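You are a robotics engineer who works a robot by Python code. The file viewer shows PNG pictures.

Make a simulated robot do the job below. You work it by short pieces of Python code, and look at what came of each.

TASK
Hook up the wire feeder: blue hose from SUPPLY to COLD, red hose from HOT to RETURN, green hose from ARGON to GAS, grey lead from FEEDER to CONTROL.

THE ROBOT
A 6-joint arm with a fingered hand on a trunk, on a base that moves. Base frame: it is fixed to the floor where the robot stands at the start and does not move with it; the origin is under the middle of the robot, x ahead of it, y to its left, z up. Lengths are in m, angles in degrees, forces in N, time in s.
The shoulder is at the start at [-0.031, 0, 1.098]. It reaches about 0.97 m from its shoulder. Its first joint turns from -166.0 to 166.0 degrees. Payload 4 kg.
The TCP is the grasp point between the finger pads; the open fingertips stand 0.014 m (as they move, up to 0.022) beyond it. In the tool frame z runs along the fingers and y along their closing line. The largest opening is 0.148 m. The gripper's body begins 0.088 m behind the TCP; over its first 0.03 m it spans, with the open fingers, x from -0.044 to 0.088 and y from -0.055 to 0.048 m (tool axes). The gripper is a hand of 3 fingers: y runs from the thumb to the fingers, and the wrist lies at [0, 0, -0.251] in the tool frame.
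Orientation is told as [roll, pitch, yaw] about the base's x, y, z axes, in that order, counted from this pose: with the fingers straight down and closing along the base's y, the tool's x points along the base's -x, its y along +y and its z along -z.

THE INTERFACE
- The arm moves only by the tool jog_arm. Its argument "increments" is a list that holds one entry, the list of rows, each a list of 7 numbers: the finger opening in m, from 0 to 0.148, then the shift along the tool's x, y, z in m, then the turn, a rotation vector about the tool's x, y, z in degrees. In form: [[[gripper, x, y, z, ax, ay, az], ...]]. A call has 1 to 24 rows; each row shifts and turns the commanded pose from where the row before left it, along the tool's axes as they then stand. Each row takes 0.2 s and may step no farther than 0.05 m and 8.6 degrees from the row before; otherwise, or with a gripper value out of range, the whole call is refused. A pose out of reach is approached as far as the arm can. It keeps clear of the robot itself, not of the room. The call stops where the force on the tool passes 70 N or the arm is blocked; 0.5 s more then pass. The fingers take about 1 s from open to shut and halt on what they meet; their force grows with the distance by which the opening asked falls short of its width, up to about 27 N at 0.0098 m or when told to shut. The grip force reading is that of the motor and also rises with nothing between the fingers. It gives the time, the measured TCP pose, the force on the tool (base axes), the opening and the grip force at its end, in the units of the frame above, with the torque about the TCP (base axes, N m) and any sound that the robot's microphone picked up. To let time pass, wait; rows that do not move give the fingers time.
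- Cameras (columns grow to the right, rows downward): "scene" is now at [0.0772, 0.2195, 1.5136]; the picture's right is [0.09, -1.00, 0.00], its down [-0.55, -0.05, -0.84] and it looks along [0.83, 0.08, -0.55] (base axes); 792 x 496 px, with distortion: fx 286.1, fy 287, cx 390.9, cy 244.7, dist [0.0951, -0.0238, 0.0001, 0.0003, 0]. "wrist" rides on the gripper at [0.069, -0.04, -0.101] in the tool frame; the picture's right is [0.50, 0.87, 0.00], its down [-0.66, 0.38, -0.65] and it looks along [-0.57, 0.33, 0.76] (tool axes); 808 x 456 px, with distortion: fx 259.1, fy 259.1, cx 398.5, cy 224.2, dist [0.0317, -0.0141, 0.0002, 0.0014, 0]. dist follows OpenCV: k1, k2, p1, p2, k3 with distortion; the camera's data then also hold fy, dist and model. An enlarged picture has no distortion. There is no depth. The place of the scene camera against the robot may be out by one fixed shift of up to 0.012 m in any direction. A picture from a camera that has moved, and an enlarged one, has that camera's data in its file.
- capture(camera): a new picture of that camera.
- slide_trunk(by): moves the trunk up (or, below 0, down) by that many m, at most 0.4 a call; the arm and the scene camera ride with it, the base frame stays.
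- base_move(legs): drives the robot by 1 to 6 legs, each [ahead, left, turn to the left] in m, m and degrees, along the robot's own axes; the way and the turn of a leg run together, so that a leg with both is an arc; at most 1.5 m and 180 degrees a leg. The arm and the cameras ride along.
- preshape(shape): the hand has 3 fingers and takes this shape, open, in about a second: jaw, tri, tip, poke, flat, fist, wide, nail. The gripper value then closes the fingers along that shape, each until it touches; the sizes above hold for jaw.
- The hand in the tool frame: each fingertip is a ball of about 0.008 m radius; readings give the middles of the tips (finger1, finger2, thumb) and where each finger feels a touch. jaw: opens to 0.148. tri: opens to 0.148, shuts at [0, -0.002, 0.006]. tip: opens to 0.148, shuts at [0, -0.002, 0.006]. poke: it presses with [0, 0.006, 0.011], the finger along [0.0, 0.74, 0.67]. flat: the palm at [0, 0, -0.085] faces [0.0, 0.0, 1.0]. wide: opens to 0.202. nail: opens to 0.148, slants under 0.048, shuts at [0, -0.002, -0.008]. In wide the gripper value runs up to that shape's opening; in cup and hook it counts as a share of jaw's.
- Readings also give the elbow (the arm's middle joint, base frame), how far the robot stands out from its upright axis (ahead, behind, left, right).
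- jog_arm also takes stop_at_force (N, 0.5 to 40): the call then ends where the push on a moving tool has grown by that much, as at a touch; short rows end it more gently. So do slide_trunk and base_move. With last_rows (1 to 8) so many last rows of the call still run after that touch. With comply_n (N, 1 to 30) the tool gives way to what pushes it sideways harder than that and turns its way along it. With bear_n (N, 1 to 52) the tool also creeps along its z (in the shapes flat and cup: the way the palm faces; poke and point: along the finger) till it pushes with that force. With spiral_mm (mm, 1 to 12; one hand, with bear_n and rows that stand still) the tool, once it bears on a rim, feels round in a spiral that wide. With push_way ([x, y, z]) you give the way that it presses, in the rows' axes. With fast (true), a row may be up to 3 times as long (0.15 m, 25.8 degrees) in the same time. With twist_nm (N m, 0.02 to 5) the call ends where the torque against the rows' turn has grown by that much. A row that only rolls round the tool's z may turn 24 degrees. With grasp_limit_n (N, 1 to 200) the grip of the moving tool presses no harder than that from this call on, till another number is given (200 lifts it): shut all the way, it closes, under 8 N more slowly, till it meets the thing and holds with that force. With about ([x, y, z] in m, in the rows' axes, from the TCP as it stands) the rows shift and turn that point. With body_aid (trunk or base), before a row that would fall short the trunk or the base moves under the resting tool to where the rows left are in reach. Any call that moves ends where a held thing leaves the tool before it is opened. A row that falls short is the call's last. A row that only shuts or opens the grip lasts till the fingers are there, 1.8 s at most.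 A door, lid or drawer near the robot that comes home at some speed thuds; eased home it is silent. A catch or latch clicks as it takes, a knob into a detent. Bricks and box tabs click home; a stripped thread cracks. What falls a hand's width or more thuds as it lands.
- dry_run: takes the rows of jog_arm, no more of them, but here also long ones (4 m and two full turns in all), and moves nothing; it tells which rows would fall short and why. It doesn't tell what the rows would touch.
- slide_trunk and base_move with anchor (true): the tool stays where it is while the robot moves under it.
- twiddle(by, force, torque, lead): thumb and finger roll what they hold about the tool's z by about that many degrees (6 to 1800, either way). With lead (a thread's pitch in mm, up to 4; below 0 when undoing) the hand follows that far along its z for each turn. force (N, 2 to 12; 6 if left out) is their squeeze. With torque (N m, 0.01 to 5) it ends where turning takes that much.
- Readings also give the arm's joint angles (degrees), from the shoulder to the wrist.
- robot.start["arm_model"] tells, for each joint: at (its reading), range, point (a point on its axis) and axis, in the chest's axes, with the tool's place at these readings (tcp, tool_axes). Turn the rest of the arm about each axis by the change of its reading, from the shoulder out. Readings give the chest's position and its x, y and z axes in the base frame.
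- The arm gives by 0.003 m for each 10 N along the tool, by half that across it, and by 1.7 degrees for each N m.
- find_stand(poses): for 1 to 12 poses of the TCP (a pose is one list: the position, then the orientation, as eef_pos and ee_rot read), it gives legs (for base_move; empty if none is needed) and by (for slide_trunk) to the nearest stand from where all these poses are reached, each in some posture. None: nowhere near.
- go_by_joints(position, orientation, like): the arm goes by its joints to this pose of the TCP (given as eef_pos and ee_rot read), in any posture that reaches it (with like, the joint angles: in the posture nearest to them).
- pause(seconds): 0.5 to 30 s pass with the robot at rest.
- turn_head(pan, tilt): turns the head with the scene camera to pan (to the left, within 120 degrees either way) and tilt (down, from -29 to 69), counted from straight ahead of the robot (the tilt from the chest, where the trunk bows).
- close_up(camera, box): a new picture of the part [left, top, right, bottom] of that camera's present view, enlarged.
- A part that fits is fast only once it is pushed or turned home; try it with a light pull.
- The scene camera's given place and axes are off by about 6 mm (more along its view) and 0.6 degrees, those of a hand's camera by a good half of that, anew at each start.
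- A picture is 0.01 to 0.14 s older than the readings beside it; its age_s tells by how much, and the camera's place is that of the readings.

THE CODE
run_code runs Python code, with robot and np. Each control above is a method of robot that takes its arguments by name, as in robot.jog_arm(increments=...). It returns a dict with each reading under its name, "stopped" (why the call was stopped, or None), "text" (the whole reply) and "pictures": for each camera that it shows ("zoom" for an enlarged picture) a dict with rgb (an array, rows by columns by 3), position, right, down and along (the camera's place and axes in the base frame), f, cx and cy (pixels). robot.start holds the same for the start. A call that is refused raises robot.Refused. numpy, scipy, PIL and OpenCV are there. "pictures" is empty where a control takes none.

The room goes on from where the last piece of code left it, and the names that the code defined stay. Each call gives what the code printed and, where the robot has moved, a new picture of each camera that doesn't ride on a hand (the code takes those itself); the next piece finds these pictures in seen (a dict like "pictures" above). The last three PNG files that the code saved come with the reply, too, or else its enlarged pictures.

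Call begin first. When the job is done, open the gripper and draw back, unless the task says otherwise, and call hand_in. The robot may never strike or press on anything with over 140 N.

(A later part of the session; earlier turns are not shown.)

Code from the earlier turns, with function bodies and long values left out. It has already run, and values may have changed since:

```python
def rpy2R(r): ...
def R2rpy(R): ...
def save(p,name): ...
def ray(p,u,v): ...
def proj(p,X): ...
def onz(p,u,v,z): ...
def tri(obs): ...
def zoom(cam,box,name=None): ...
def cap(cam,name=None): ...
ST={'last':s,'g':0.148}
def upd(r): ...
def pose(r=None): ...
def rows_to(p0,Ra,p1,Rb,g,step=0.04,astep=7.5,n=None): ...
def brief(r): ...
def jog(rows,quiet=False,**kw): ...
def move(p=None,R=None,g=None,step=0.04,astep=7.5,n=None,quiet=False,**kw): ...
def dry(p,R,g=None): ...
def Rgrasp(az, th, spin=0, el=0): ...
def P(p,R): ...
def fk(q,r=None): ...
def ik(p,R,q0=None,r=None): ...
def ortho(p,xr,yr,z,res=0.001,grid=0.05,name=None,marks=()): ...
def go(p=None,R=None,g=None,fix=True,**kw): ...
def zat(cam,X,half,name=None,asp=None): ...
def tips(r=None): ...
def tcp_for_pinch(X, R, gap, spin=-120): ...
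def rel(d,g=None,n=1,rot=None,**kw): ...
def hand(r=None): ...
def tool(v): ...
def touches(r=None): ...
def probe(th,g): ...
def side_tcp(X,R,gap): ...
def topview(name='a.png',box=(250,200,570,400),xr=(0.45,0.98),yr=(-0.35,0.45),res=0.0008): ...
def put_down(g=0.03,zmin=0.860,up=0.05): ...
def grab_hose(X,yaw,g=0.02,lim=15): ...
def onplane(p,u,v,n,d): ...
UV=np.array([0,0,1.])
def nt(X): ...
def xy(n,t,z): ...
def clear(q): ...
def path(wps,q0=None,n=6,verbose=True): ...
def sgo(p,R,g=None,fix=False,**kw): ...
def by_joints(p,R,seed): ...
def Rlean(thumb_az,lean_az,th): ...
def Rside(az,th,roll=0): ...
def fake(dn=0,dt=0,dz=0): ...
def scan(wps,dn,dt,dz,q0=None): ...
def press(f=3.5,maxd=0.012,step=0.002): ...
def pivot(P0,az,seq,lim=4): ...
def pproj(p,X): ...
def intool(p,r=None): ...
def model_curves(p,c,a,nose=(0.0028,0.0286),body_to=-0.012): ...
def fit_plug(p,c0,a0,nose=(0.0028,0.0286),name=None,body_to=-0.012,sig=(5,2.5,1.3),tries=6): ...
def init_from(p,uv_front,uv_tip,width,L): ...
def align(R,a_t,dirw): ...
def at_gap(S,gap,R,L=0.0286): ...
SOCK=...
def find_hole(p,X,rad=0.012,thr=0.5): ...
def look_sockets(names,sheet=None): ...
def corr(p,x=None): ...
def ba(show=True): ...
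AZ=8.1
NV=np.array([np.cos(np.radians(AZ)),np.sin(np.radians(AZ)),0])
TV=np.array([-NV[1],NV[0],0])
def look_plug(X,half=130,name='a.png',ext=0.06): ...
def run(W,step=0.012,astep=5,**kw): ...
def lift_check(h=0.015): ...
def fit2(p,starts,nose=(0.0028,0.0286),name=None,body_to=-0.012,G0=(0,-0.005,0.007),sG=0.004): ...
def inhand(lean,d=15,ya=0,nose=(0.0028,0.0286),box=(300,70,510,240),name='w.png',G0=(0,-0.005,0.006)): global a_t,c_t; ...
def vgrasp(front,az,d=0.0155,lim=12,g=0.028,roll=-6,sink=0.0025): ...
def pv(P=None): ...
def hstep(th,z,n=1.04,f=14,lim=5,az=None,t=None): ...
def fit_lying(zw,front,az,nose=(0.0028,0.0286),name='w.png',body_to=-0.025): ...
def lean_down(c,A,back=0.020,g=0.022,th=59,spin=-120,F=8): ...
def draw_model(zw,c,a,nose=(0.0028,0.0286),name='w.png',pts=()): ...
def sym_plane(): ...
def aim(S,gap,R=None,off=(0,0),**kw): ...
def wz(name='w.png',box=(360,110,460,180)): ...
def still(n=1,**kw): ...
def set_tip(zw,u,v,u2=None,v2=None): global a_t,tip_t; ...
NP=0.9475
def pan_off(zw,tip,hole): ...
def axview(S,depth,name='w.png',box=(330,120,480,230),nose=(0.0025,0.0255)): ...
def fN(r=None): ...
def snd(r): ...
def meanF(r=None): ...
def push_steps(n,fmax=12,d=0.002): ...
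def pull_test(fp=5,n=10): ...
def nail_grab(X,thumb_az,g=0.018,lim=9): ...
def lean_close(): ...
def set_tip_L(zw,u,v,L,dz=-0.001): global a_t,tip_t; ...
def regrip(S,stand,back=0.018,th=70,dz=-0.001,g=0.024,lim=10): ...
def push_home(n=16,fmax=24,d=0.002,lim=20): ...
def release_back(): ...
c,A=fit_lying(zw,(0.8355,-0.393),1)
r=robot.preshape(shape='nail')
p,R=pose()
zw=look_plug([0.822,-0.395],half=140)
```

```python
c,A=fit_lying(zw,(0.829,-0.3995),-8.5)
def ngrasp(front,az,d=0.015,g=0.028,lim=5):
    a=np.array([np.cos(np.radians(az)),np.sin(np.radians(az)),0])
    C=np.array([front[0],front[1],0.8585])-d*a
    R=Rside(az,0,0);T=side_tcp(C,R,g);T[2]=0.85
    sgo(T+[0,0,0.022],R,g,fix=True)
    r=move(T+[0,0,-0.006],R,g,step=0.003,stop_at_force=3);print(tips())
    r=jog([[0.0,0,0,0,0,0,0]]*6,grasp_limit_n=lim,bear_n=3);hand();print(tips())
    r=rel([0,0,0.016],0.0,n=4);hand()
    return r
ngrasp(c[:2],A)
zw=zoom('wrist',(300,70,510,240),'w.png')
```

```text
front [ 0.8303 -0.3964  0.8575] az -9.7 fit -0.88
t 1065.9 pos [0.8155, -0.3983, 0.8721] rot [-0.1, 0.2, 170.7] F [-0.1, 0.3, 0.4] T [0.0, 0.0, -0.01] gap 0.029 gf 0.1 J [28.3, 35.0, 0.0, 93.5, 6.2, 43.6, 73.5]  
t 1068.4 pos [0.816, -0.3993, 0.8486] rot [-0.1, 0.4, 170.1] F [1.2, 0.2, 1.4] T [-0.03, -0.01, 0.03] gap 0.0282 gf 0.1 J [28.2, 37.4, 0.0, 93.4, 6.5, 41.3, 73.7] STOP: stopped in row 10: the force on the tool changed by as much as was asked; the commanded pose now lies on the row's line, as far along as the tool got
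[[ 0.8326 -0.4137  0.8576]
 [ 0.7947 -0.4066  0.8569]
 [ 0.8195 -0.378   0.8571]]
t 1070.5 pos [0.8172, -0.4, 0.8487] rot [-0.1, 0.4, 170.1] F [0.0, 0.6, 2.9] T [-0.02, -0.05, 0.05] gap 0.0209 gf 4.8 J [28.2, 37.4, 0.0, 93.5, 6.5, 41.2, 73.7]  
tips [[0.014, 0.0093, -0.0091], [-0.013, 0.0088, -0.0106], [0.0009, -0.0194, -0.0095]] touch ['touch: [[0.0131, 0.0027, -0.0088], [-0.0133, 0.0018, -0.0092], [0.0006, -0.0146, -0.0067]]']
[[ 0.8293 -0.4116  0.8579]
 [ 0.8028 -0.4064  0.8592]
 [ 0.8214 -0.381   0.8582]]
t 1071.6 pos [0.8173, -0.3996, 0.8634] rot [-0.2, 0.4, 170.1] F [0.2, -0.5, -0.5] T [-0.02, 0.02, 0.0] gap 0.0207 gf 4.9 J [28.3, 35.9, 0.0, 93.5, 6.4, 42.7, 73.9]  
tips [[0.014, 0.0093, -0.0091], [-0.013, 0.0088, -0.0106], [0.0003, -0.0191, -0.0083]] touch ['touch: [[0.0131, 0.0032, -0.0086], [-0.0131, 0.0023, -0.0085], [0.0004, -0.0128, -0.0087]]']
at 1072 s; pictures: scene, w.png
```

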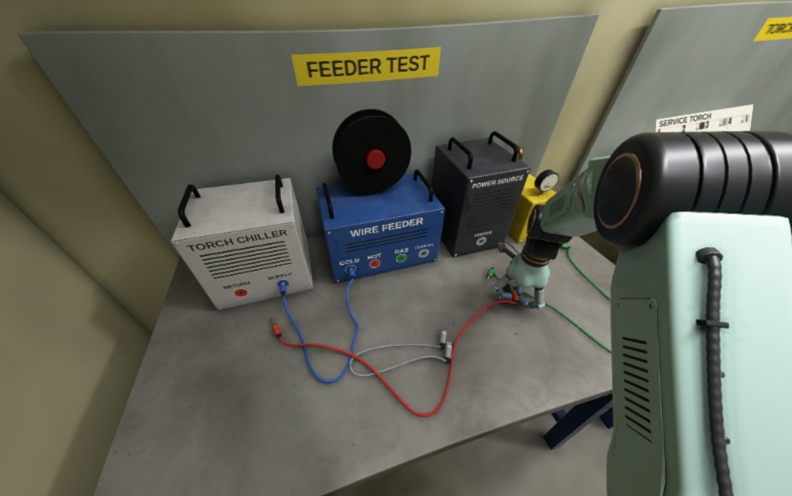

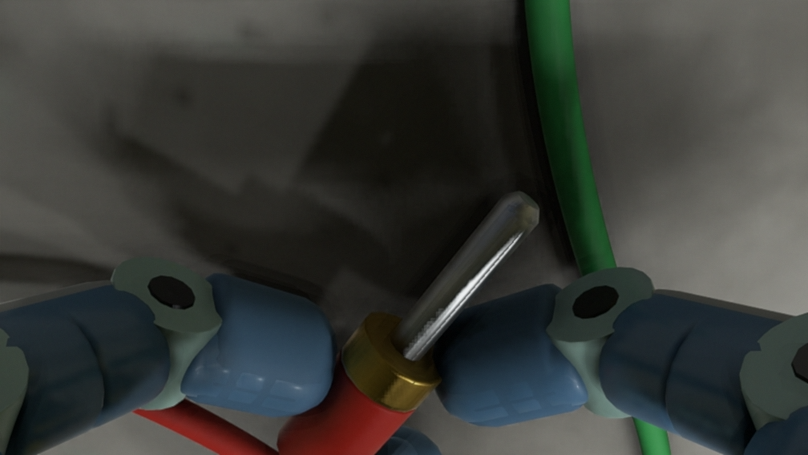

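```python
still(1,grasp_limit_n=7,quiet=True)
p,R=pose();print(nt(p))
run([(xy(0.78,-0.50,0.94),R),(xy(0.81,-0.42,1.0),Rside(0,0,0)),(xy(0.83,-0.28,1.0),Rside(5,0,0))],step=0.015);hand()
```

```text
[ 0.7528 -0.5108  0.8633]
t 1078.4 pos [0.86, -0.1606, 1.0017] rot [0.4, 0.2, -175.2] F [0.1, 0.3, -0.4] T [0.02, 0.03, -0.01] gap 0.0179 gf 6.7 J [2.5, 24.4, 0.0, 86.4, 0.0, 60.1, 89.2]  
tips [[0.0118, 0.0079, -0.0089], [-0.0113, 0.0073, -0.0102], [-0.0006, -0.0191, -0.0079]] touch ['touch: [[0.012, 0.0036, -0.01], [-0.0112, 0.0017, -0.0104], [0.0, -0.0128, -0.008]]']
at 1079 s; pictures: scene
```

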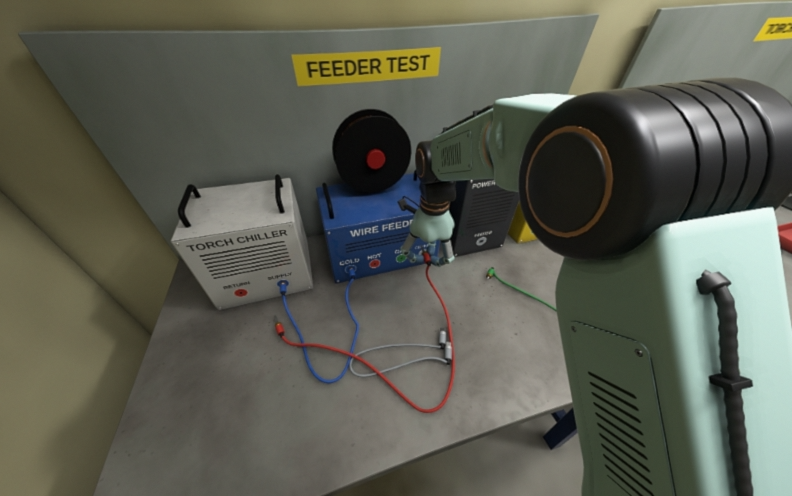

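```python
run([(xy(0.84,-0.185,1.0),Rside(8,0,0)),(xy(0.845,-0.18,0.89),Rside(8,0,0))],step=0.015);hand()
topview('a.png',box=(250,230,560,430),xr=(0.45,1.0),yr=(-0.45,0.35))
```

```text
t 1082.7 pos [0.8601, -0.0584, 0.8928] rot [-0.2, -0.1, -171.8] F [0.5, -0.5, -0.5] T [-0.01, 0.01, -0.02] gap 0.0179 gf 6.8 J [-7.8, 35.3, 0.0, 86.7, -1.3, 49.2, 96.8]  
tips [[0.0118, 0.0079, -0.0089], [-0.0113, 0.0073, -0.0102], [-0.0006, -0.0191, -0.0079]] touch ['touch: [[0.0122, 0.0034, -0.0083], [-0.0108, 0.0017, -0.0106], [0.0002, -0.0121, -0.008]]']
at 1083 s; pictures: scene, a.png
```

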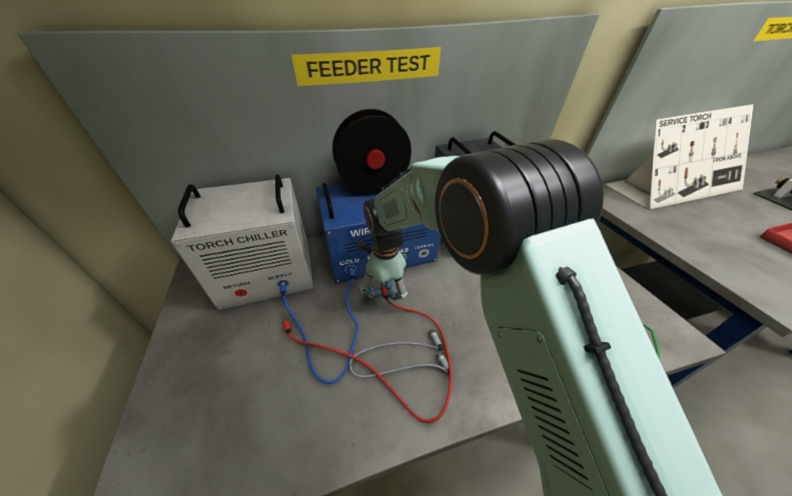

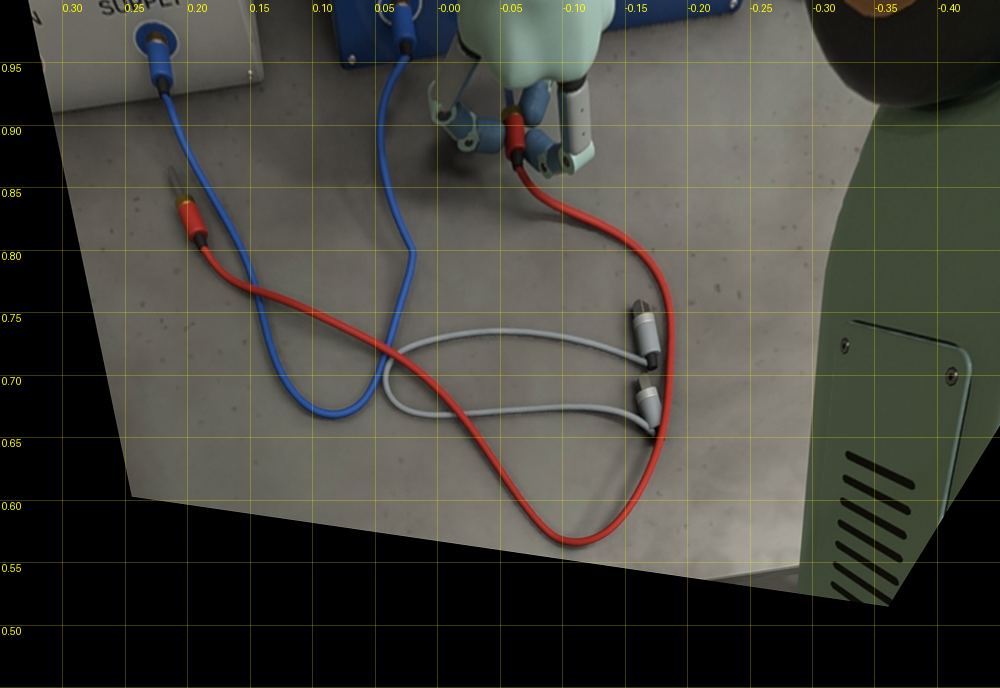

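```python
run([(xy(0.835,-0.205,0.872),Rside(8,0,0))],step=0.012)
put_down(0.036,0.845,0.055)
p,R=pose();go(p+[-0.01,0,0.005],R,0.06);still()
zw=look_plug(p[:2],half=160,ext=0.08)
```

```text
t 1083.7 pos [0.8553, -0.0862, 0.8713] rot [0.3, 0.1, -171.8] F [-0.1, -0.4, 0.6] T [0.04, 0.02, 0.02] gap 0.0179 gf 7.2 J [-5.4, 35.8, 0.0, 89.9, -1.6, 45.3, 94.8]  
t 1085.9 pos [0.8557, -0.0866, 0.8496] rot [0.3, 0.2, -171.8] F [1.0, 0.3, 0.2] T [-0.01, 0.0, -0.01] gap 0.0184 gf 6.5 J [-5.3, 38.0, 0.0, 89.9, -1.7, 43.0, 94.9] STOP: stopped in row 7: the force on the tool changed by as much as was asked; the commanded pose now lies on the row's line, as far along as the tool got
t 1089.0 pos [0.8565, -0.0861, 0.9037] rot [0.3, 0.2, -171.8] F [-0.1, 0.2, -0.3] T [-0.03, -0.02, 0.0] gap 0.0374 gf 0.1 J [-5.3, 32.9, 0.0, 89.1, -1.6, 48.9, 94.7]  
t 1089.7 pos [0.8461, -0.0856, 0.9087] rot [0.3, 0.2, -171.8] F [0.3, -0.1, 0.1] T [0.01, 0.02, 0.02] gap 0.0552 gf 0.0 J [-5.7, 31.0, 0.0, 91.7, -1.7, 48.2, 95.1]  
t 1090.1 pos [0.8463, -0.0857, 0.9086] rot [0.3, 0.2, -171.8] F [-0.3, 0.0, -0.4] T [-0.01, -0.02, -0.01] gap 0.0591 gf 0.0 J [-5.6, 31.1, 0.0, 91.6, -1.6, 48.3, 95.1]
at 1090 s; pictures: scene, w.png, a.png
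```

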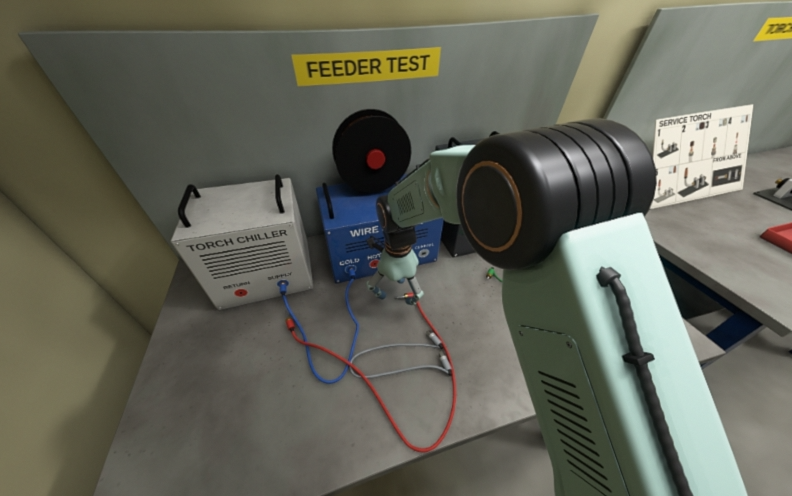

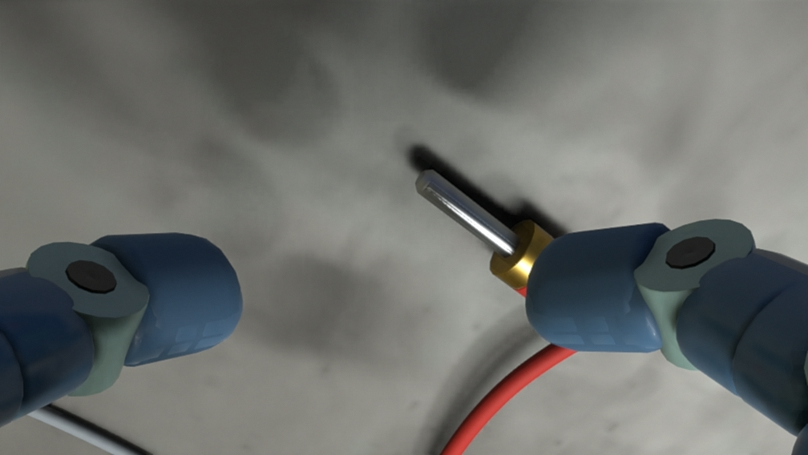

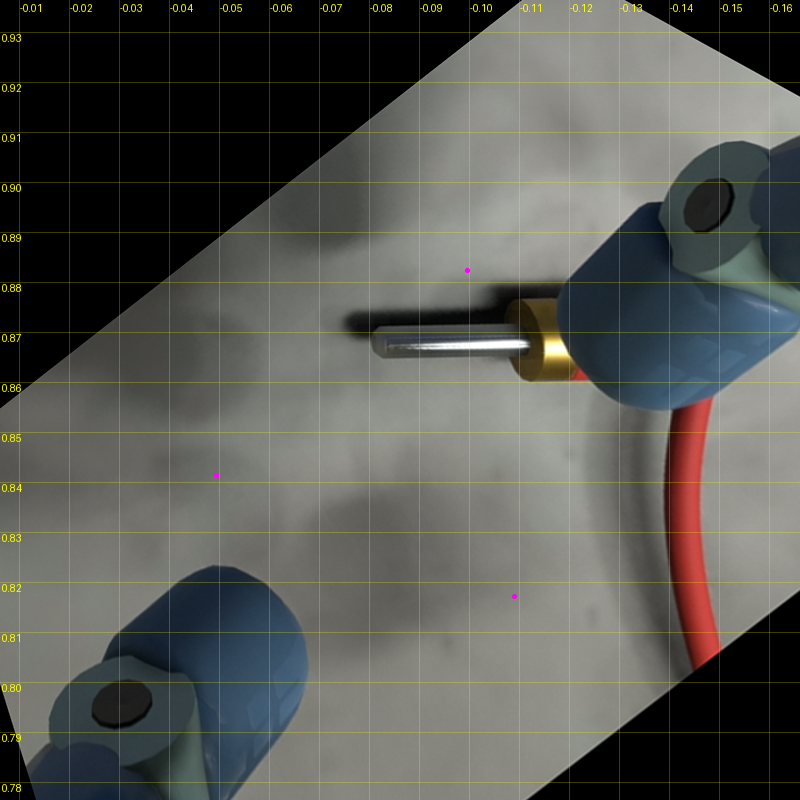

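```python
rel([-0.03,0,0.04],0.06,n=3,quiet=True)
r=robot.preshape(shape='tri');upd(r);ST['g']=0.148
jog([[0.0,0,0,0,0,0,0]]*3,grasp_limit_n=3,quiet=True)
Rp=Rlean(188,8,10)
ctr=np.array([0.868,-0.145,0]);arc=lambda a,z,rad=0.052: ctr+np.array([rad*np.cos(np.radians(a)),rad*np.sin(np.radians(a)),z])
W=[(arc(118,0.92),Rp),(arc(118,0.875),Rp)]+[(arc(a,0.866),Rp) for a in (100,80,60,42)]
print(path(W))
run(W[:2],step=0.02,astep=7);still()
zw=look_plug([0.868,-0.11],half=160,ext=0.08)
```

```text
[ 0.844 -0.099  0.92 ] [ -4.  25. 102.  -2.  34.   4.] err 0.000 min|J6| 34 clear 0.070 
[ 0.844 -0.099  0.875] [ -4.  29. 103.  -2.  28.   5.] err 0.000 min|J6| 28 clear 0.089 
[ 0.859 -0.094  0.866] [ -4.  32. 100.  -2.  29.   5.] err 0.000 min|J6| 29 clear 0.080 
[ 0.877 -0.094  0.866] [-4. 34. 96. -2. 31.  4.] err 0.000 min|J6| 30 clear 0.066 
[ 0.894 -0.1    0.866] [-3. 36. 92. -1. 33.  3.] err 0.000 min|J6| 32 clear 0.050 
[ 0.907 -0.11   0.866] [-2. 37. 89. -1. 35.  1.] err 0.000 min|J6| 34 clear 0.039 
True
t 1102.1 pos [0.8436, -0.0998, 0.8755] rot [10.3, 0.3, -82.4] F [-0.7, -0.6, 0.4] T [0.05, 0.01, 0.02] gap 0.0 gf 3.3 J [-4.1, 29.1, 0.0, 103.7, -1.9, 28.1, 4.6]  
t 1102.3 pos [0.8437, -0.0998, 0.8755] rot [10.3, 0.3, -82.4] F [-0.6, -0.6, 0.1] T [-0.02, 0.01, -0.02] gap 0.0 gf 2.9 J [-4.1, 29.1, 0.0, 103.7, -1.9, 28.1, 4.6]
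at 1102 s; pictures: scene, w.png, a.png
```

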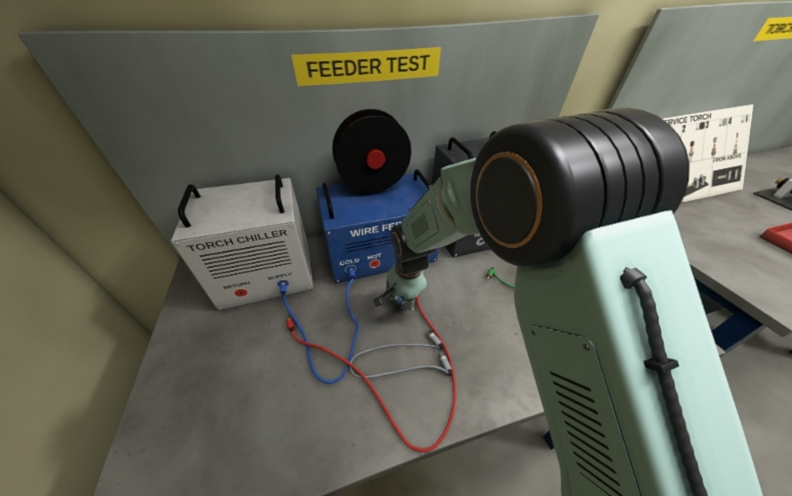

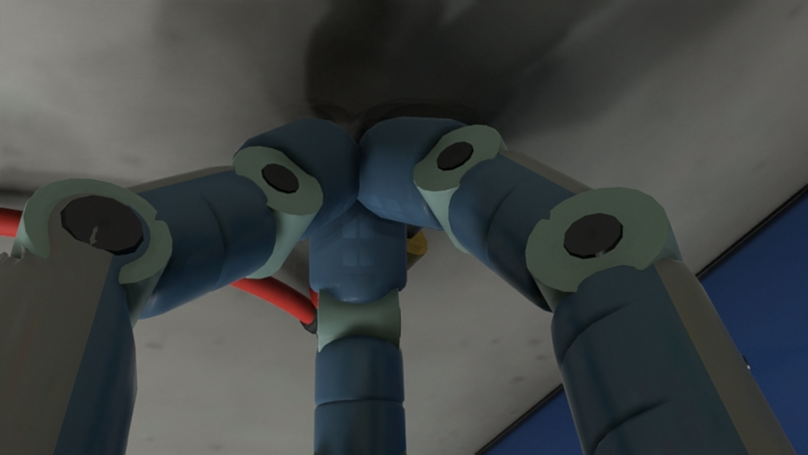

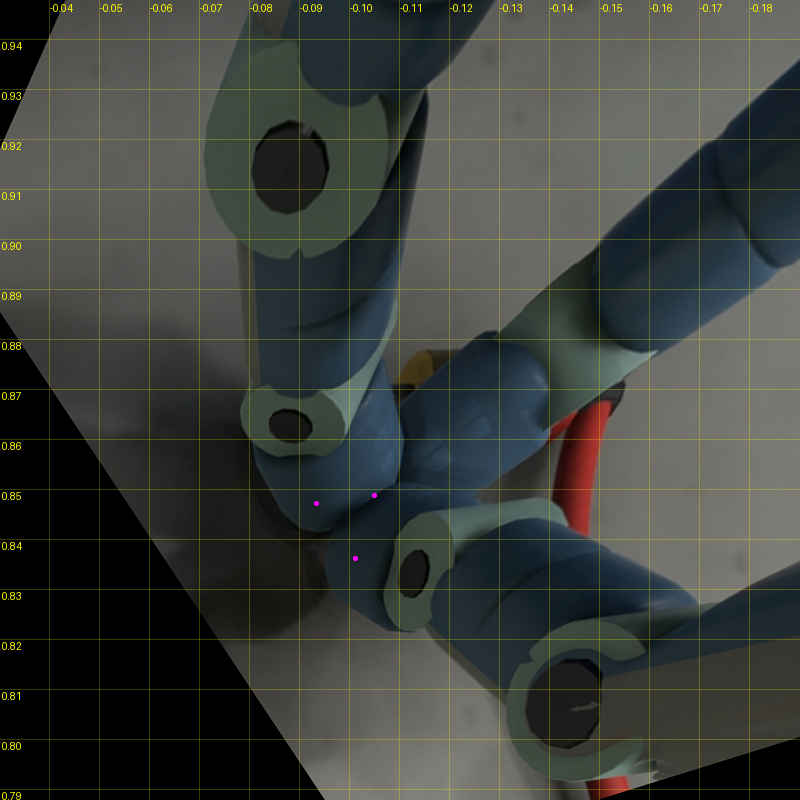

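```python
r=move(arc(118,0.858),Rp,step=0.003,stop_at_force=3);print(tips())
z=pose()[0][2]+0.001
for a_ in (105,90,75,60,45):
    r=move(arc(a_,z,0.055),Rp,step=0.005,stop_at_force=5,quiet=True)
    if r['stopped']: break
brief(r)
rel(-NV*0.008+TV*0.004,0.0,quiet=True);rel(-NV*0.02+UV*0.05,0.0,n=3,quiet=True)
go(xy(0.83,-0.25,0.925),Rp,0.08);still()
zw=look_plug([0.89,-0.135],half=160,ext=0.08)
```

```text
t 1103.8 pos [0.8448, -0.0987, 0.8667] rot [10.2, 0.2, -81.8] F [0.4, -0.5, 1.3] T [0.02, -0.02, 0.01] gap 0.0 gf 2.8 J [-4.1, 30.2, 0.0, 103.6, -1.8, 27.2, 4.0] STOP: stopped in row 5: the force on the tool changed by as much as was asked; the commanded pose now lies on the row's line, as far along as the tool got
[[ 0.8484 -0.0921  0.8603]
 [ 0.8501 -0.1037  0.8609]
 [ 0.8378 -0.0995  0.8595]]
t 1109.1 pos [0.907, -0.1058, 0.8676] rot [10.1, 0.1, -82.2] F [-0.3, 0.6, -0.5] T [0.06, 0.01, -0.02] gap 0.0 gf 2.3 J [-2.3, 37.0, 0.0, 88.9, -0.7, 35.2, 1.7]  
t 1112.4 pos [0.8564, -0.1305, 0.9236] rot [9.6, -0.2, -81.7] F [-0.4, 0.1, -0.3] T [-0.03, 0.0, -0.01] gap 0.0798 gf 0.1 J [-0.7, 25.3, 0.0, 100.2, -0.3, 36.2, -0.7]  
t 1112.6 pos [0.8565, -0.1305, 0.9237] rot [9.6, -0.2, -81.7] F [-1.2, -0.4, 0.0] T [0.0, 0.0, -0.05] gap 0.0798 gf 0.0 J [-0.7, 25.3, 0.0, 100.2, -0.3, 36.2, -0.7]
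at 1113 s; pictures: scene, w.png, a.png
```

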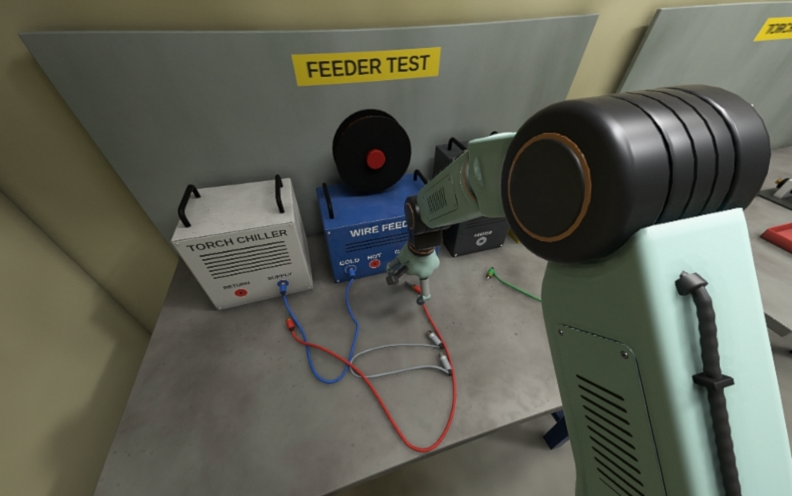

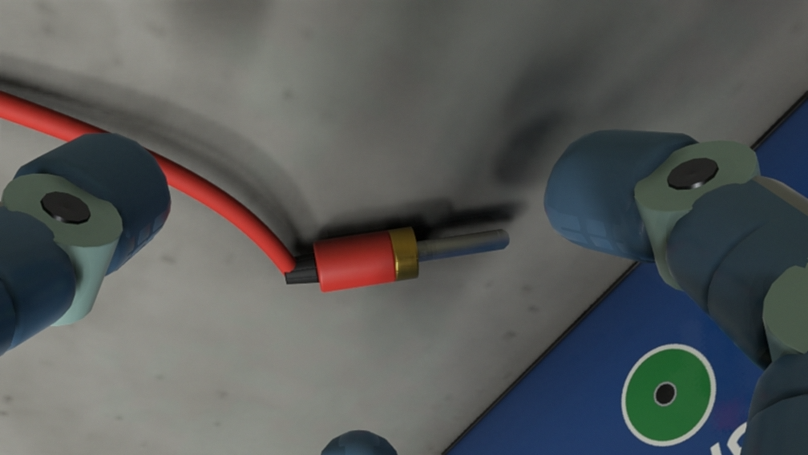

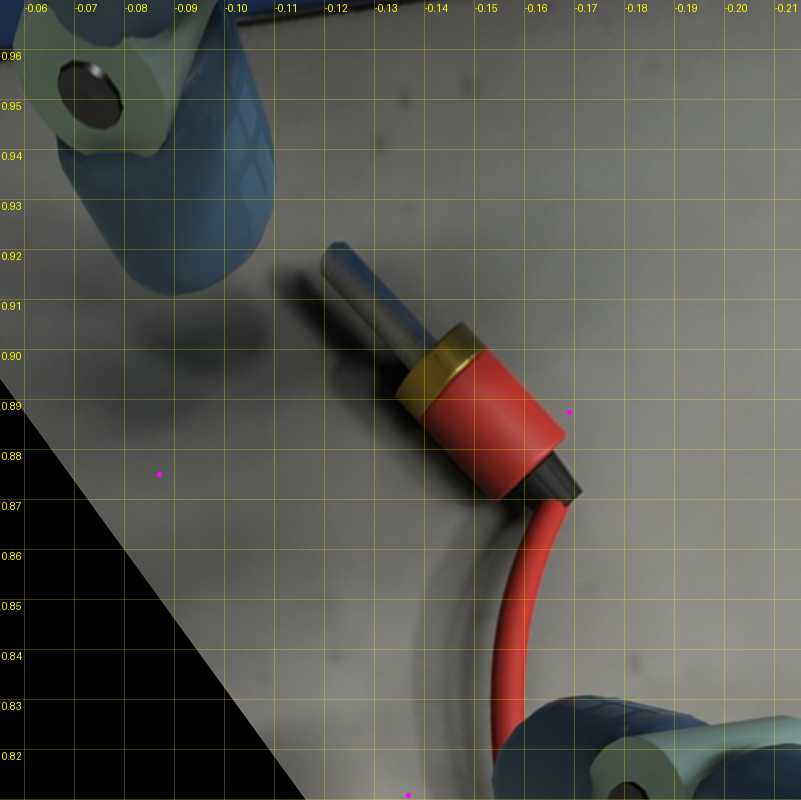

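```python
ctr=np.array([0.870,-0.168,0])
jog([[0.0,0,0,0,0,0,0]]*2,grasp_limit_n=3,quiet=True)
W=[(arc(70,0.90,0.063),Rp),(arc(70,0.875,0.063),Rp)]+[(arc(a,z,0.060),Rp) for a in (55,40,25,12,0)]
print(path(W))
run(W[:2],step=0.02)
r=move(arc(70,0.858,0.063),Rp,step=0.003,stop_at_force=3);z=pose()[0][2]+0.001
for a_ in (55,40,25,12):
    r=move(arc(a_,z,0.061),Rp,step=0.005,stop_at_force=5,quiet=True)
    if r['stopped']: break
brief(r)
rel(TV*0.006,0.0,quiet=True);rel(-NV*0.02+UV*0.05,0.0,n=3,quiet=True)
go(xy(0.83,-0.28,0.925),Rp,0.08);still()
zw=look_plug([0.89,-0.165],half=160,ext=0.08)
```

```text
[ 0.892 -0.109  0.9  ] [-2. 32. 92. -1. 37.  1.] err 0.000 min|J6| 36 clear 0.054 
[ 0.892 -0.109  0.875] [-2. 34. 93. -1. 34.  2.] err 0.000 min|J6| 34 clear 0.054 
[ 0.904 -0.119  0.868] [-1. 37. 90. -0. 35. -0.] err 0.000 min|J6| 34 clear 0.042 
[ 0.916 -0.129  0.868] [ 0. 38. 87.  1. 36. -2.] err 0.000 min|J6| 35 clear 0.033 
[ 0.924 -0.143  0.868] [ 2. 39. 86.  1. 37. -4.] err 0.000 min|J6| 36 clear 0.026 
[ 0.929 -0.156  0.868] [ 3. 39. 85.  2. 37. -6.] err 0.000 min|J6| 37 clear 0.024 
[ 0.93  -0.168  0.868] [ 4. 39. 85.  3. 37. -7.] err 0.000 min|J6| 37 clear 0.024 
True
t 1118.1 pos [0.8942, -0.1097, 0.874] rot [9.9, 0.2, -82.2] F [0.7, 0.8, -0.5] T [-0.02, 0.0, -0.02] gap 0.0 gf 2.6 J [-2.2, 34.8, 0.0, 92.3, -0.7, 34.2, 1.6]  
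t 1119.5 pos [0.892, -0.1092, 0.8679] rot [9.9, 0.2, -82.2] F [0.0, 0.1, 0.4] T [0.02, 0.01, -0.01] gap 0.0 gf 3.2 J [-2.3, 35.2, 0.0, 92.9, -0.8, 33.1, 1.8] STOP: stopped in row 5: the force on the tool changed by as much as was asked; the commanded pose now lies on the row's line, as far along as the tool got
t 1124.2 pos [0.9278, -0.1558, 0.8687] rot [9.9, 0.3, -81.7] F [-0.3, -0.5, -1.0] T [0.0, 0.01, 0.0] gap 0.0 gf 3.3 J [3.0, 38.9, 0.0, 84.7, 2.3, 37.7, -6.4]  
t 1127.0 pos [0.8598, -0.161, 0.9246] rot [9.8, 0.0, -82.0] F [-0.2, 0.3, 0.7] T [-0.02, 0.03, 0.01] gap 0.0796 gf 0.2 J [2.9, 25.4, 0.0, 100.1, 2.2, 35.9, -5.7]  
t 1127.3 pos [0.8598, -0.161, 0.9246] rot [9.7, 0.1, -82.0] F [0.6, 0.4, -0.7] T [-0.02, -0.02, -0.01] gap 0.0795 gf 0.1 J [2.9, 25.4, 0.0, 100.1, 2.2, 35.9, -5.7]
at 1127 s; pictures: scene, w.png, a.png
```

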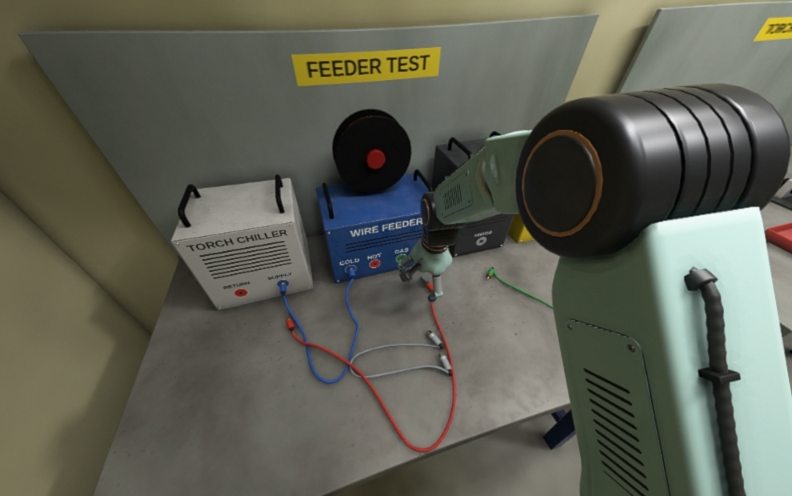

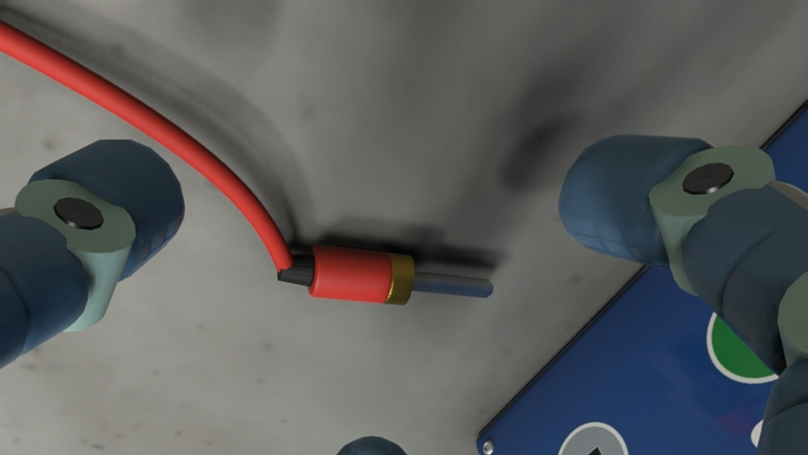

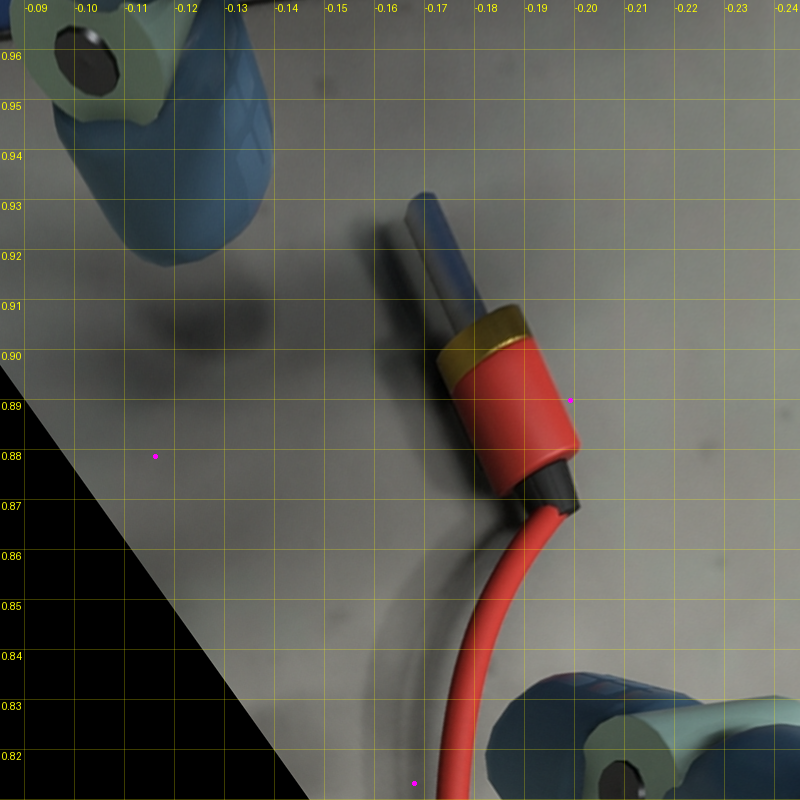

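```python
rel(-NV*0.07+UV*0.07,0.04,n=3,quiet=True)
R=Rgrasp(22,59,-120);T=tcp_for_pinch([0.888,-0.189,0.8585],R,0.022)
by_joints(T+[-0.07,0,0.13],R,[0,20,0,130,-20,-52,60])
sgo(T+[-0.003,0,0.036],R,0.06,fix=True);still()
zw=look_plug([0.9,-0.183],half=110)
c,A=fit_lying(zw,(0.903,-0.180),26)
```

```text
target q [ 20.  12.   0. 139. -47. -45.  80.] 0.0
clear 0.16
t 1130.5 pos [0.8174, -0.1896, 1.0002] rot [39.4, 48.0, -110.3] F [-0.1, -0.3, -0.4] T [-0.01, 0.03, -0.01] gap 0.039 gf 0.1 J [19.4, 11.2, 0.0, 139.1, -46.9, -44.4, 80.8]  
t 1132.3 pos [0.8843, -0.1876, 0.905] rot [40.1, 47.6, -109.5] F [-0.6, 0.1, 0.9] T [0.0, 0.01, 0.0] gap 0.0589 gf 0.1 J [16.4, 31.3, 0.0, 126.7, -37.9, -49.3, 71.4]  
t 1132.6 pos [0.884, -0.1875, 0.9052] rot [40.1, 47.6, -109.6] F [0.1, -0.6, 0.4] T [0.02, 0.01, -0.02] gap 0.0589 gf 0.0 J [16.4, 31.3, 0.0, 126.7, -37.9, -49.3, 71.4]  
front [ 0.9036 -0.1811  0.8576] az 23.4 fit -0.99
at 1133 s; pictures: scene, a.png, w.png
```

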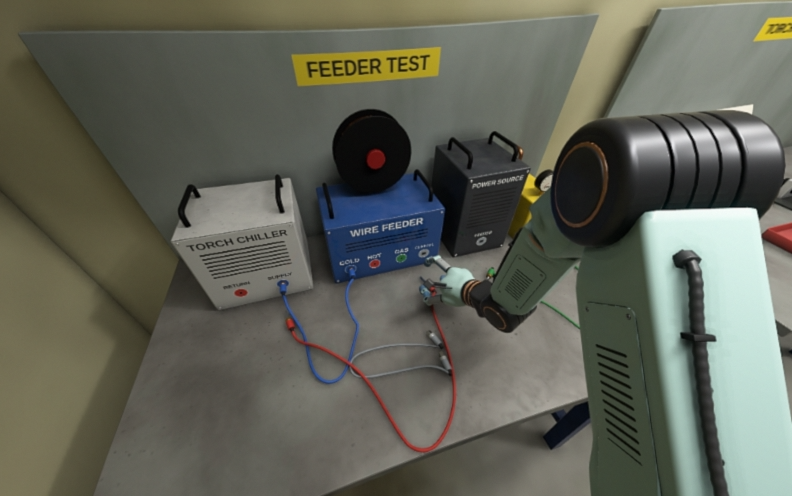

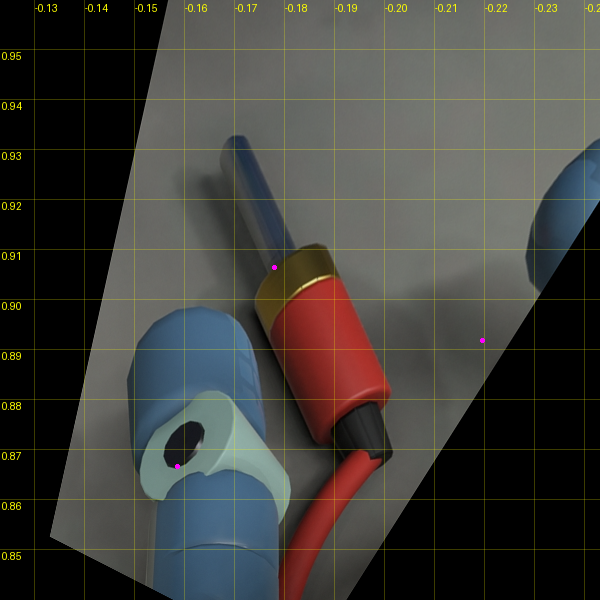

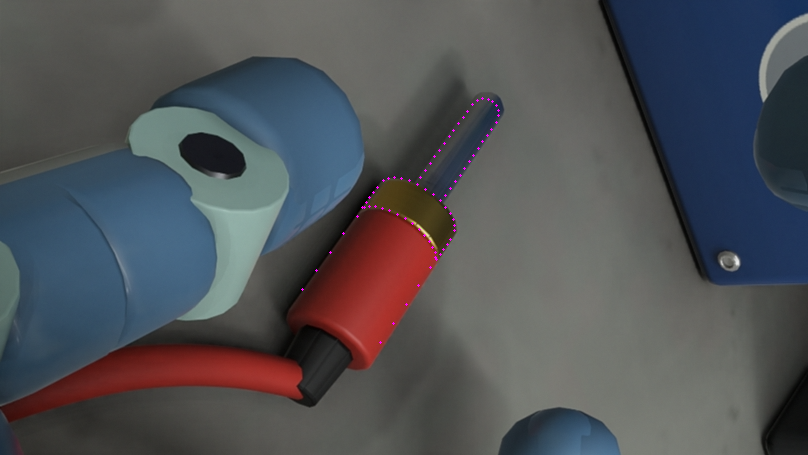

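```python
lean_down(c,A,back=0.018,th=58,F=8)
zw=zoom('wrist',(300,70,510,240),'w.png')
```

```text
t 1134.2 pos [0.8864, -0.1875, 0.889] rot [39.0, 47.4, -109.1] F [-0.6, 0.3, -0.6] T [0.0, -0.01, 0.0] gap 0.0246 gf 0.1 J [16.6, 33.8, 0.0, 124.8, -39.7, -49.3, 71.9]  
t 1136.5 pos [0.8871, -0.1881, 0.8701] rot [39.1, 47.0, -108.4] F [-0.6, -0.5, 1.3] T [0.0, 0.0, -0.01] gap 0.0235 gf 0.0 J [16.6, 36.8, 0.0, 123.8, -39.0, -50.7, 70.0] STOP: stopped in row 9: the force on the tool changed by as much as was asked; the commanded pose now lies on the row's line, as far along as the tool got
t 1139.2 pos [0.8871, -0.1884, 0.8695] rot [39.2, 47.3, -108.4] F [-0.4, 0.3, 8.6] T [0.15, -0.02, -0.01] gap 0.0223 gf 0.0 J [16.7, 37.0, 0.0, 123.8, -39.1, -51.1, 69.9]  
tips [[0.0163, 0.0092, 0.0062], [-0.0158, 0.0101, 0.0059], [-0.0002, -0.0176, 0.0056]] touch ['touch: [-, -, [-0.0041, -0.0192, 0.015]]']
[[ 0.9008 -0.1821  0.8822]
 [ 0.8943 -0.2035  0.8591]
 [ 0.8811 -0.1746  0.8589]]
at 1139 s; pictures: scene, w.png
```

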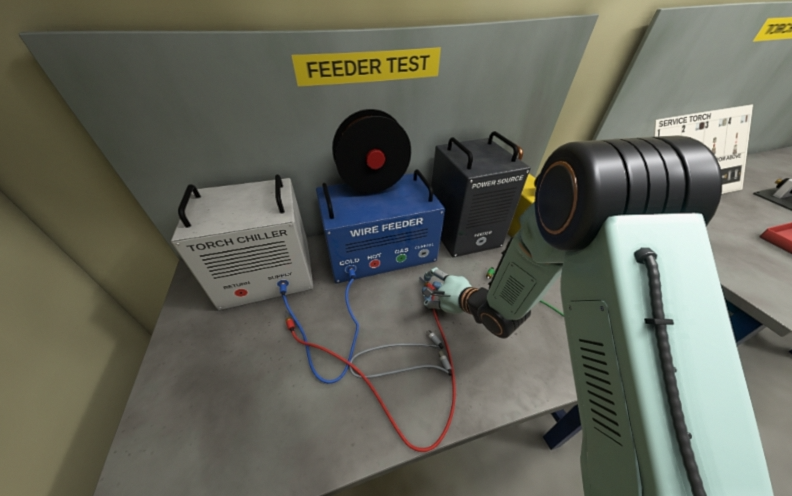

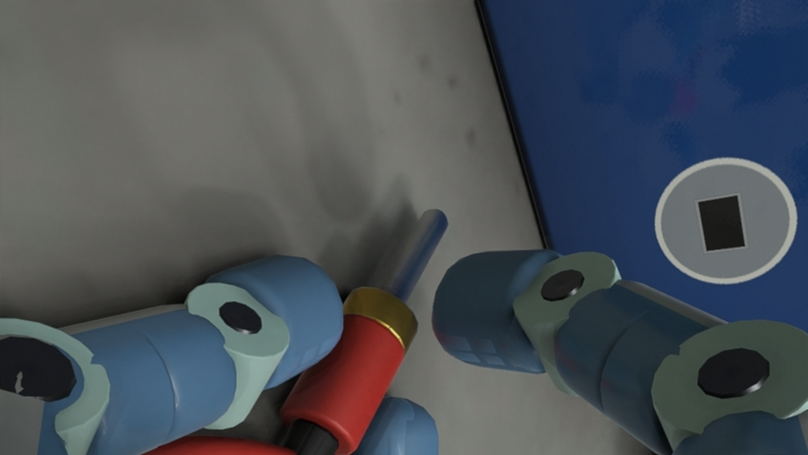

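```python
a0=np.array([np.cos(np.radians(A)),np.sin(np.radians(A)),0])
r=rel([0,0,-0.0007],0.022,n=1,rot=a0*2.0,quiet=True);still(2);hand();print(tips())
def lean_close2():
    global p_close,R_close
    r=jog([[0.011]+tool([0,0,-0.0005])+[0,0,0]]*3+[[0.011,0,0,0,0,0,0]]*3,grasp_limit_n=8);hand();print(tips())
    p_close,R_close=pose();m_close=(tips()[1]+tips()[2])/2
    r=jog([[0.0,0,0,0,0,0,0]]*1,grasp_limit_n=4,quiet=True)
    r=jog([[0.0]+tool([0,0,0.003])+[0,0,0]]*4);hand()
    return m_close,corr(zoom('wrist',(300,70,510,240),'w.png'))
m_close,zw=lean_close2();print('back',(c-m_close)@a0)
```

```text
t 1140.9 pos [0.8874, -0.1881, 0.8699] rot [37.0, 48.6, -110.1] F [0.8, -0.6, 8.3] T [0.0, -0.01, -0.02] gap 0.0231 gf 0.1 J [17.3, 37.1, 0.0, 123.1, -41.5, -50.8, 73.2]  
tips [[0.0163, 0.0092, 0.0062], [-0.0146, 0.01, 0.0051], [0.0007, -0.019, 0.0052]] touch ['touch: [-, [-0.037, 0.0138, -0.0037], [-0.0049, -0.0216, 0.0147]]']
[[ 0.9014 -0.1822  0.8825]
 [ 0.894  -0.2023  0.8602]
 [ 0.8803 -0.1725  0.8601]]
t 1142.2 pos [0.8877, -0.1876, 0.8676] rot [36.9, 48.7, -110.1] F [-1.5, 0.3, 7.1] T [0.07, -0.04, 0.04] gap 0.0153 gf 8.4 J [17.2, 37.4, 0.0, 123.1, -41.4, -51.0, 73.1]  
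tips [[0.0068, 0.0038, 0.0029], [-0.0116, 0.0107, 0.0045], [0.0003, -0.0142, 0.0049]] touch ['touch: [[0.0047, 0.0025, 0.0098], [-0.0099, 0.0046, 0.0048], [-0.0032, -0.0114, 0.0085]]']
[[ 0.8937 -0.185   0.8727]
 [ 0.8949 -0.2007  0.8608]
 [ 0.8831 -0.1757  0.8596]]
t 1144.1 pos [0.8888, -0.1886, 0.8768] rot [36.5, 48.5, -110.4] F [0.2, -0.2, -0.6] T [0.01, -0.01, -0.02] gap 0.0148 gf 3.4 J [17.3, 35.7, 0.0, 123.3, -42.2, -49.7, 74.3]  
tips [[0.0097, 0.0045, 0.0042], [-0.0127, 0.0095, 0.0056], [0.0003, -0.0162, 0.0062]] touch ['touch: [-, [-0.0114, 0.0032, 0.0062], [-0.0021, -0.011, 0.0073]]']
back 0.016262853935517477
at 1144 s; pictures: scene, w.png
```

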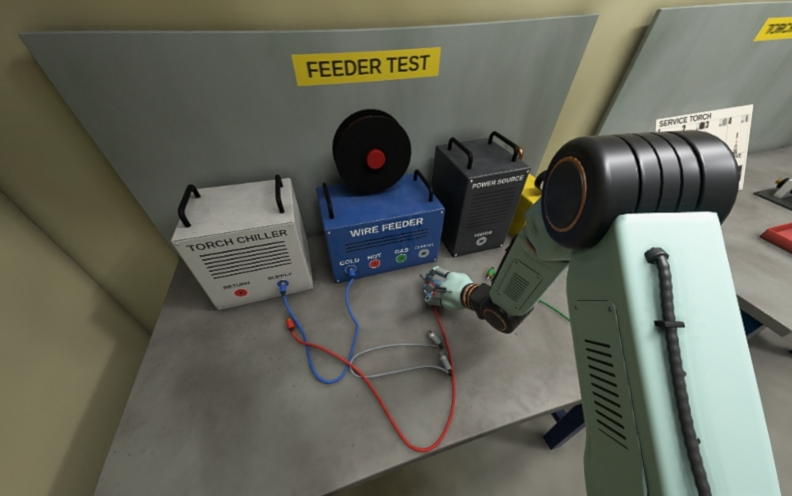

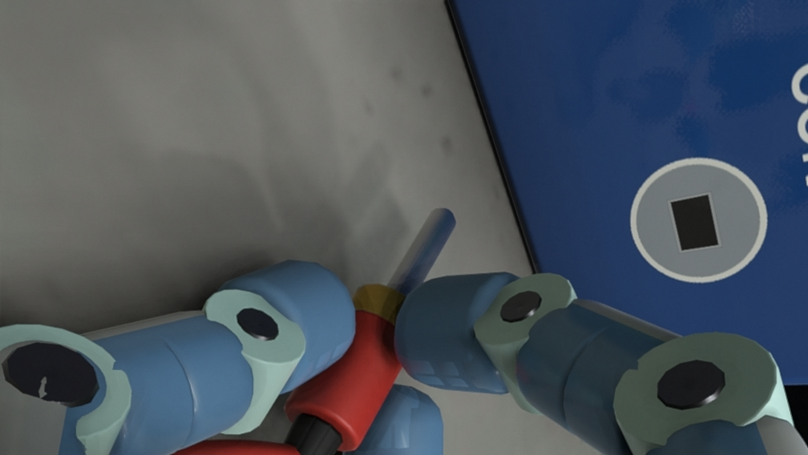

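```python
r=jog([[0.0,0,0,0,0,0,0]]*1,grasp_limit_n=5,quiet=True)
S=np.array(SOCK['HOT'])
p,R=pose()
a_t=R_close.T@a0;tip_t=R_close.T@(c+0.0297*a0-p_close)
Ri=Rgrasp(AZ,58,-120);Ri=align(Ri,a_t,NV);Ti=S-NV*0.018-Ri@tip_t
Tm=Ti-NV*0.02;Tm[2]=p[2]+0.012
run([(Tm,Ri),(Ti,Ri)],step=0.012)
still();hand()
zw=wz(box=(350,100,480,190))
```

```text
t 1148.8 pos [0.897, -0.0485, 0.9082] rot [39.0, 47.6, -123.8] F [-0.1, -0.6, -0.7] T [-0.02, -0.03, 0.0] gap 0.0139 gf 3.4 J [-10.7, 31.0, 0.0, 124.1, 12.4, -42.9, 54.2]  
t 1149.2 pos [0.898, -0.0491, 0.9096] rot [39.2, 47.7, -123.7] F [-0.5, 0.7, 0.3] T [-0.02, 0.01, -0.01] gap 0.0139 gf 2.5 J [-10.7, 31.1, 0.0, 124.1, 12.3, -43.0, 54.2]  
tips [[0.0086, 0.0064, 0.0042], [-0.0117, 0.0103, 0.006], [0.0002, -0.0152, 0.0056]] touch ['touch: [-, [-0.0117, 0.0043, 0.0062], [-0.0029, -0.0102, 0.0067]]']
[449. 284.] [395. 367.] [503. 192.] tip-S [-0.0189 -0.      0.0009]
at 1149 s; pictures: scene, w.png
```

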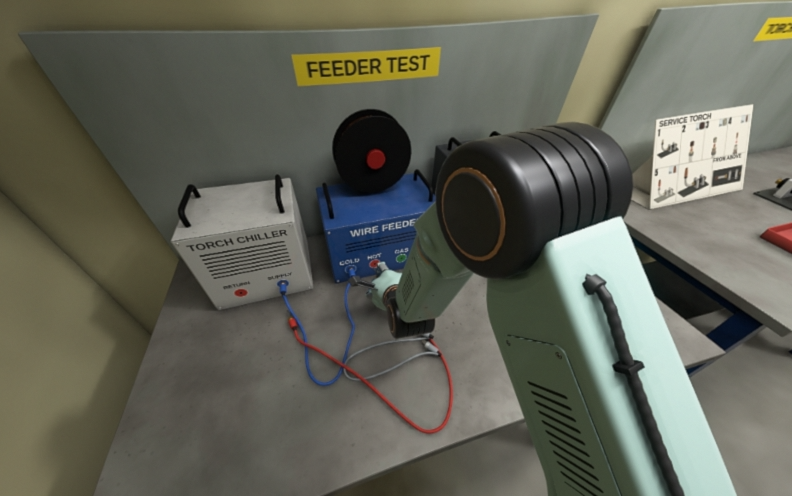

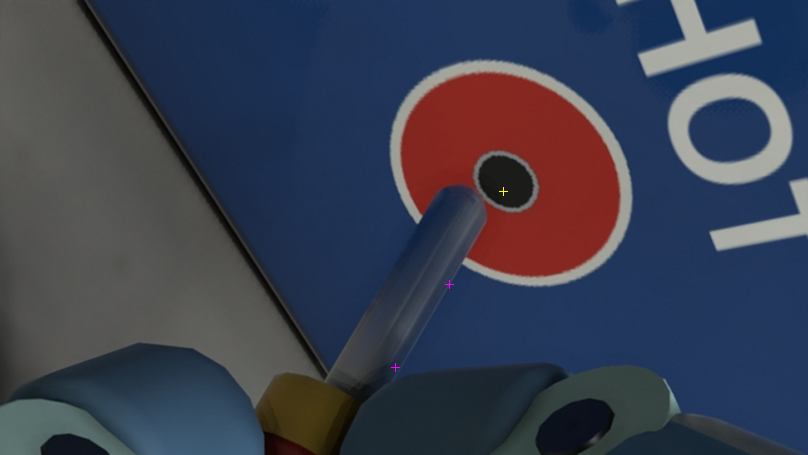

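```python
set_tip_L(zw,460,208,0.046)
Sobs=onplane(zw,506,181,NV,NP);print(nt(Sobs)-nt(S))
p,R=pose()
z2=corr(zoom('wrist',(320,110,500,250)))
cc,aa,f=fit_plug(z2,p+R@(tip_t-0.0297*a_t),R@a_t,(0.0028,0.0297),'w.png',-0.028);print(nt(cc+0.0297*aa)-nt(S),nt(aa),f)
```

```text
tip-S [-0.0198  0.0099  0.0084] axis [0.9638 0.2159 0.1562]
[-0.0005  0.0016  0.0014]
[-0.0201  0.0124  0.0115] [0.9361 0.2441 0.2533] -0.6329648605326431
at 1149 s; pictures: w.png
```

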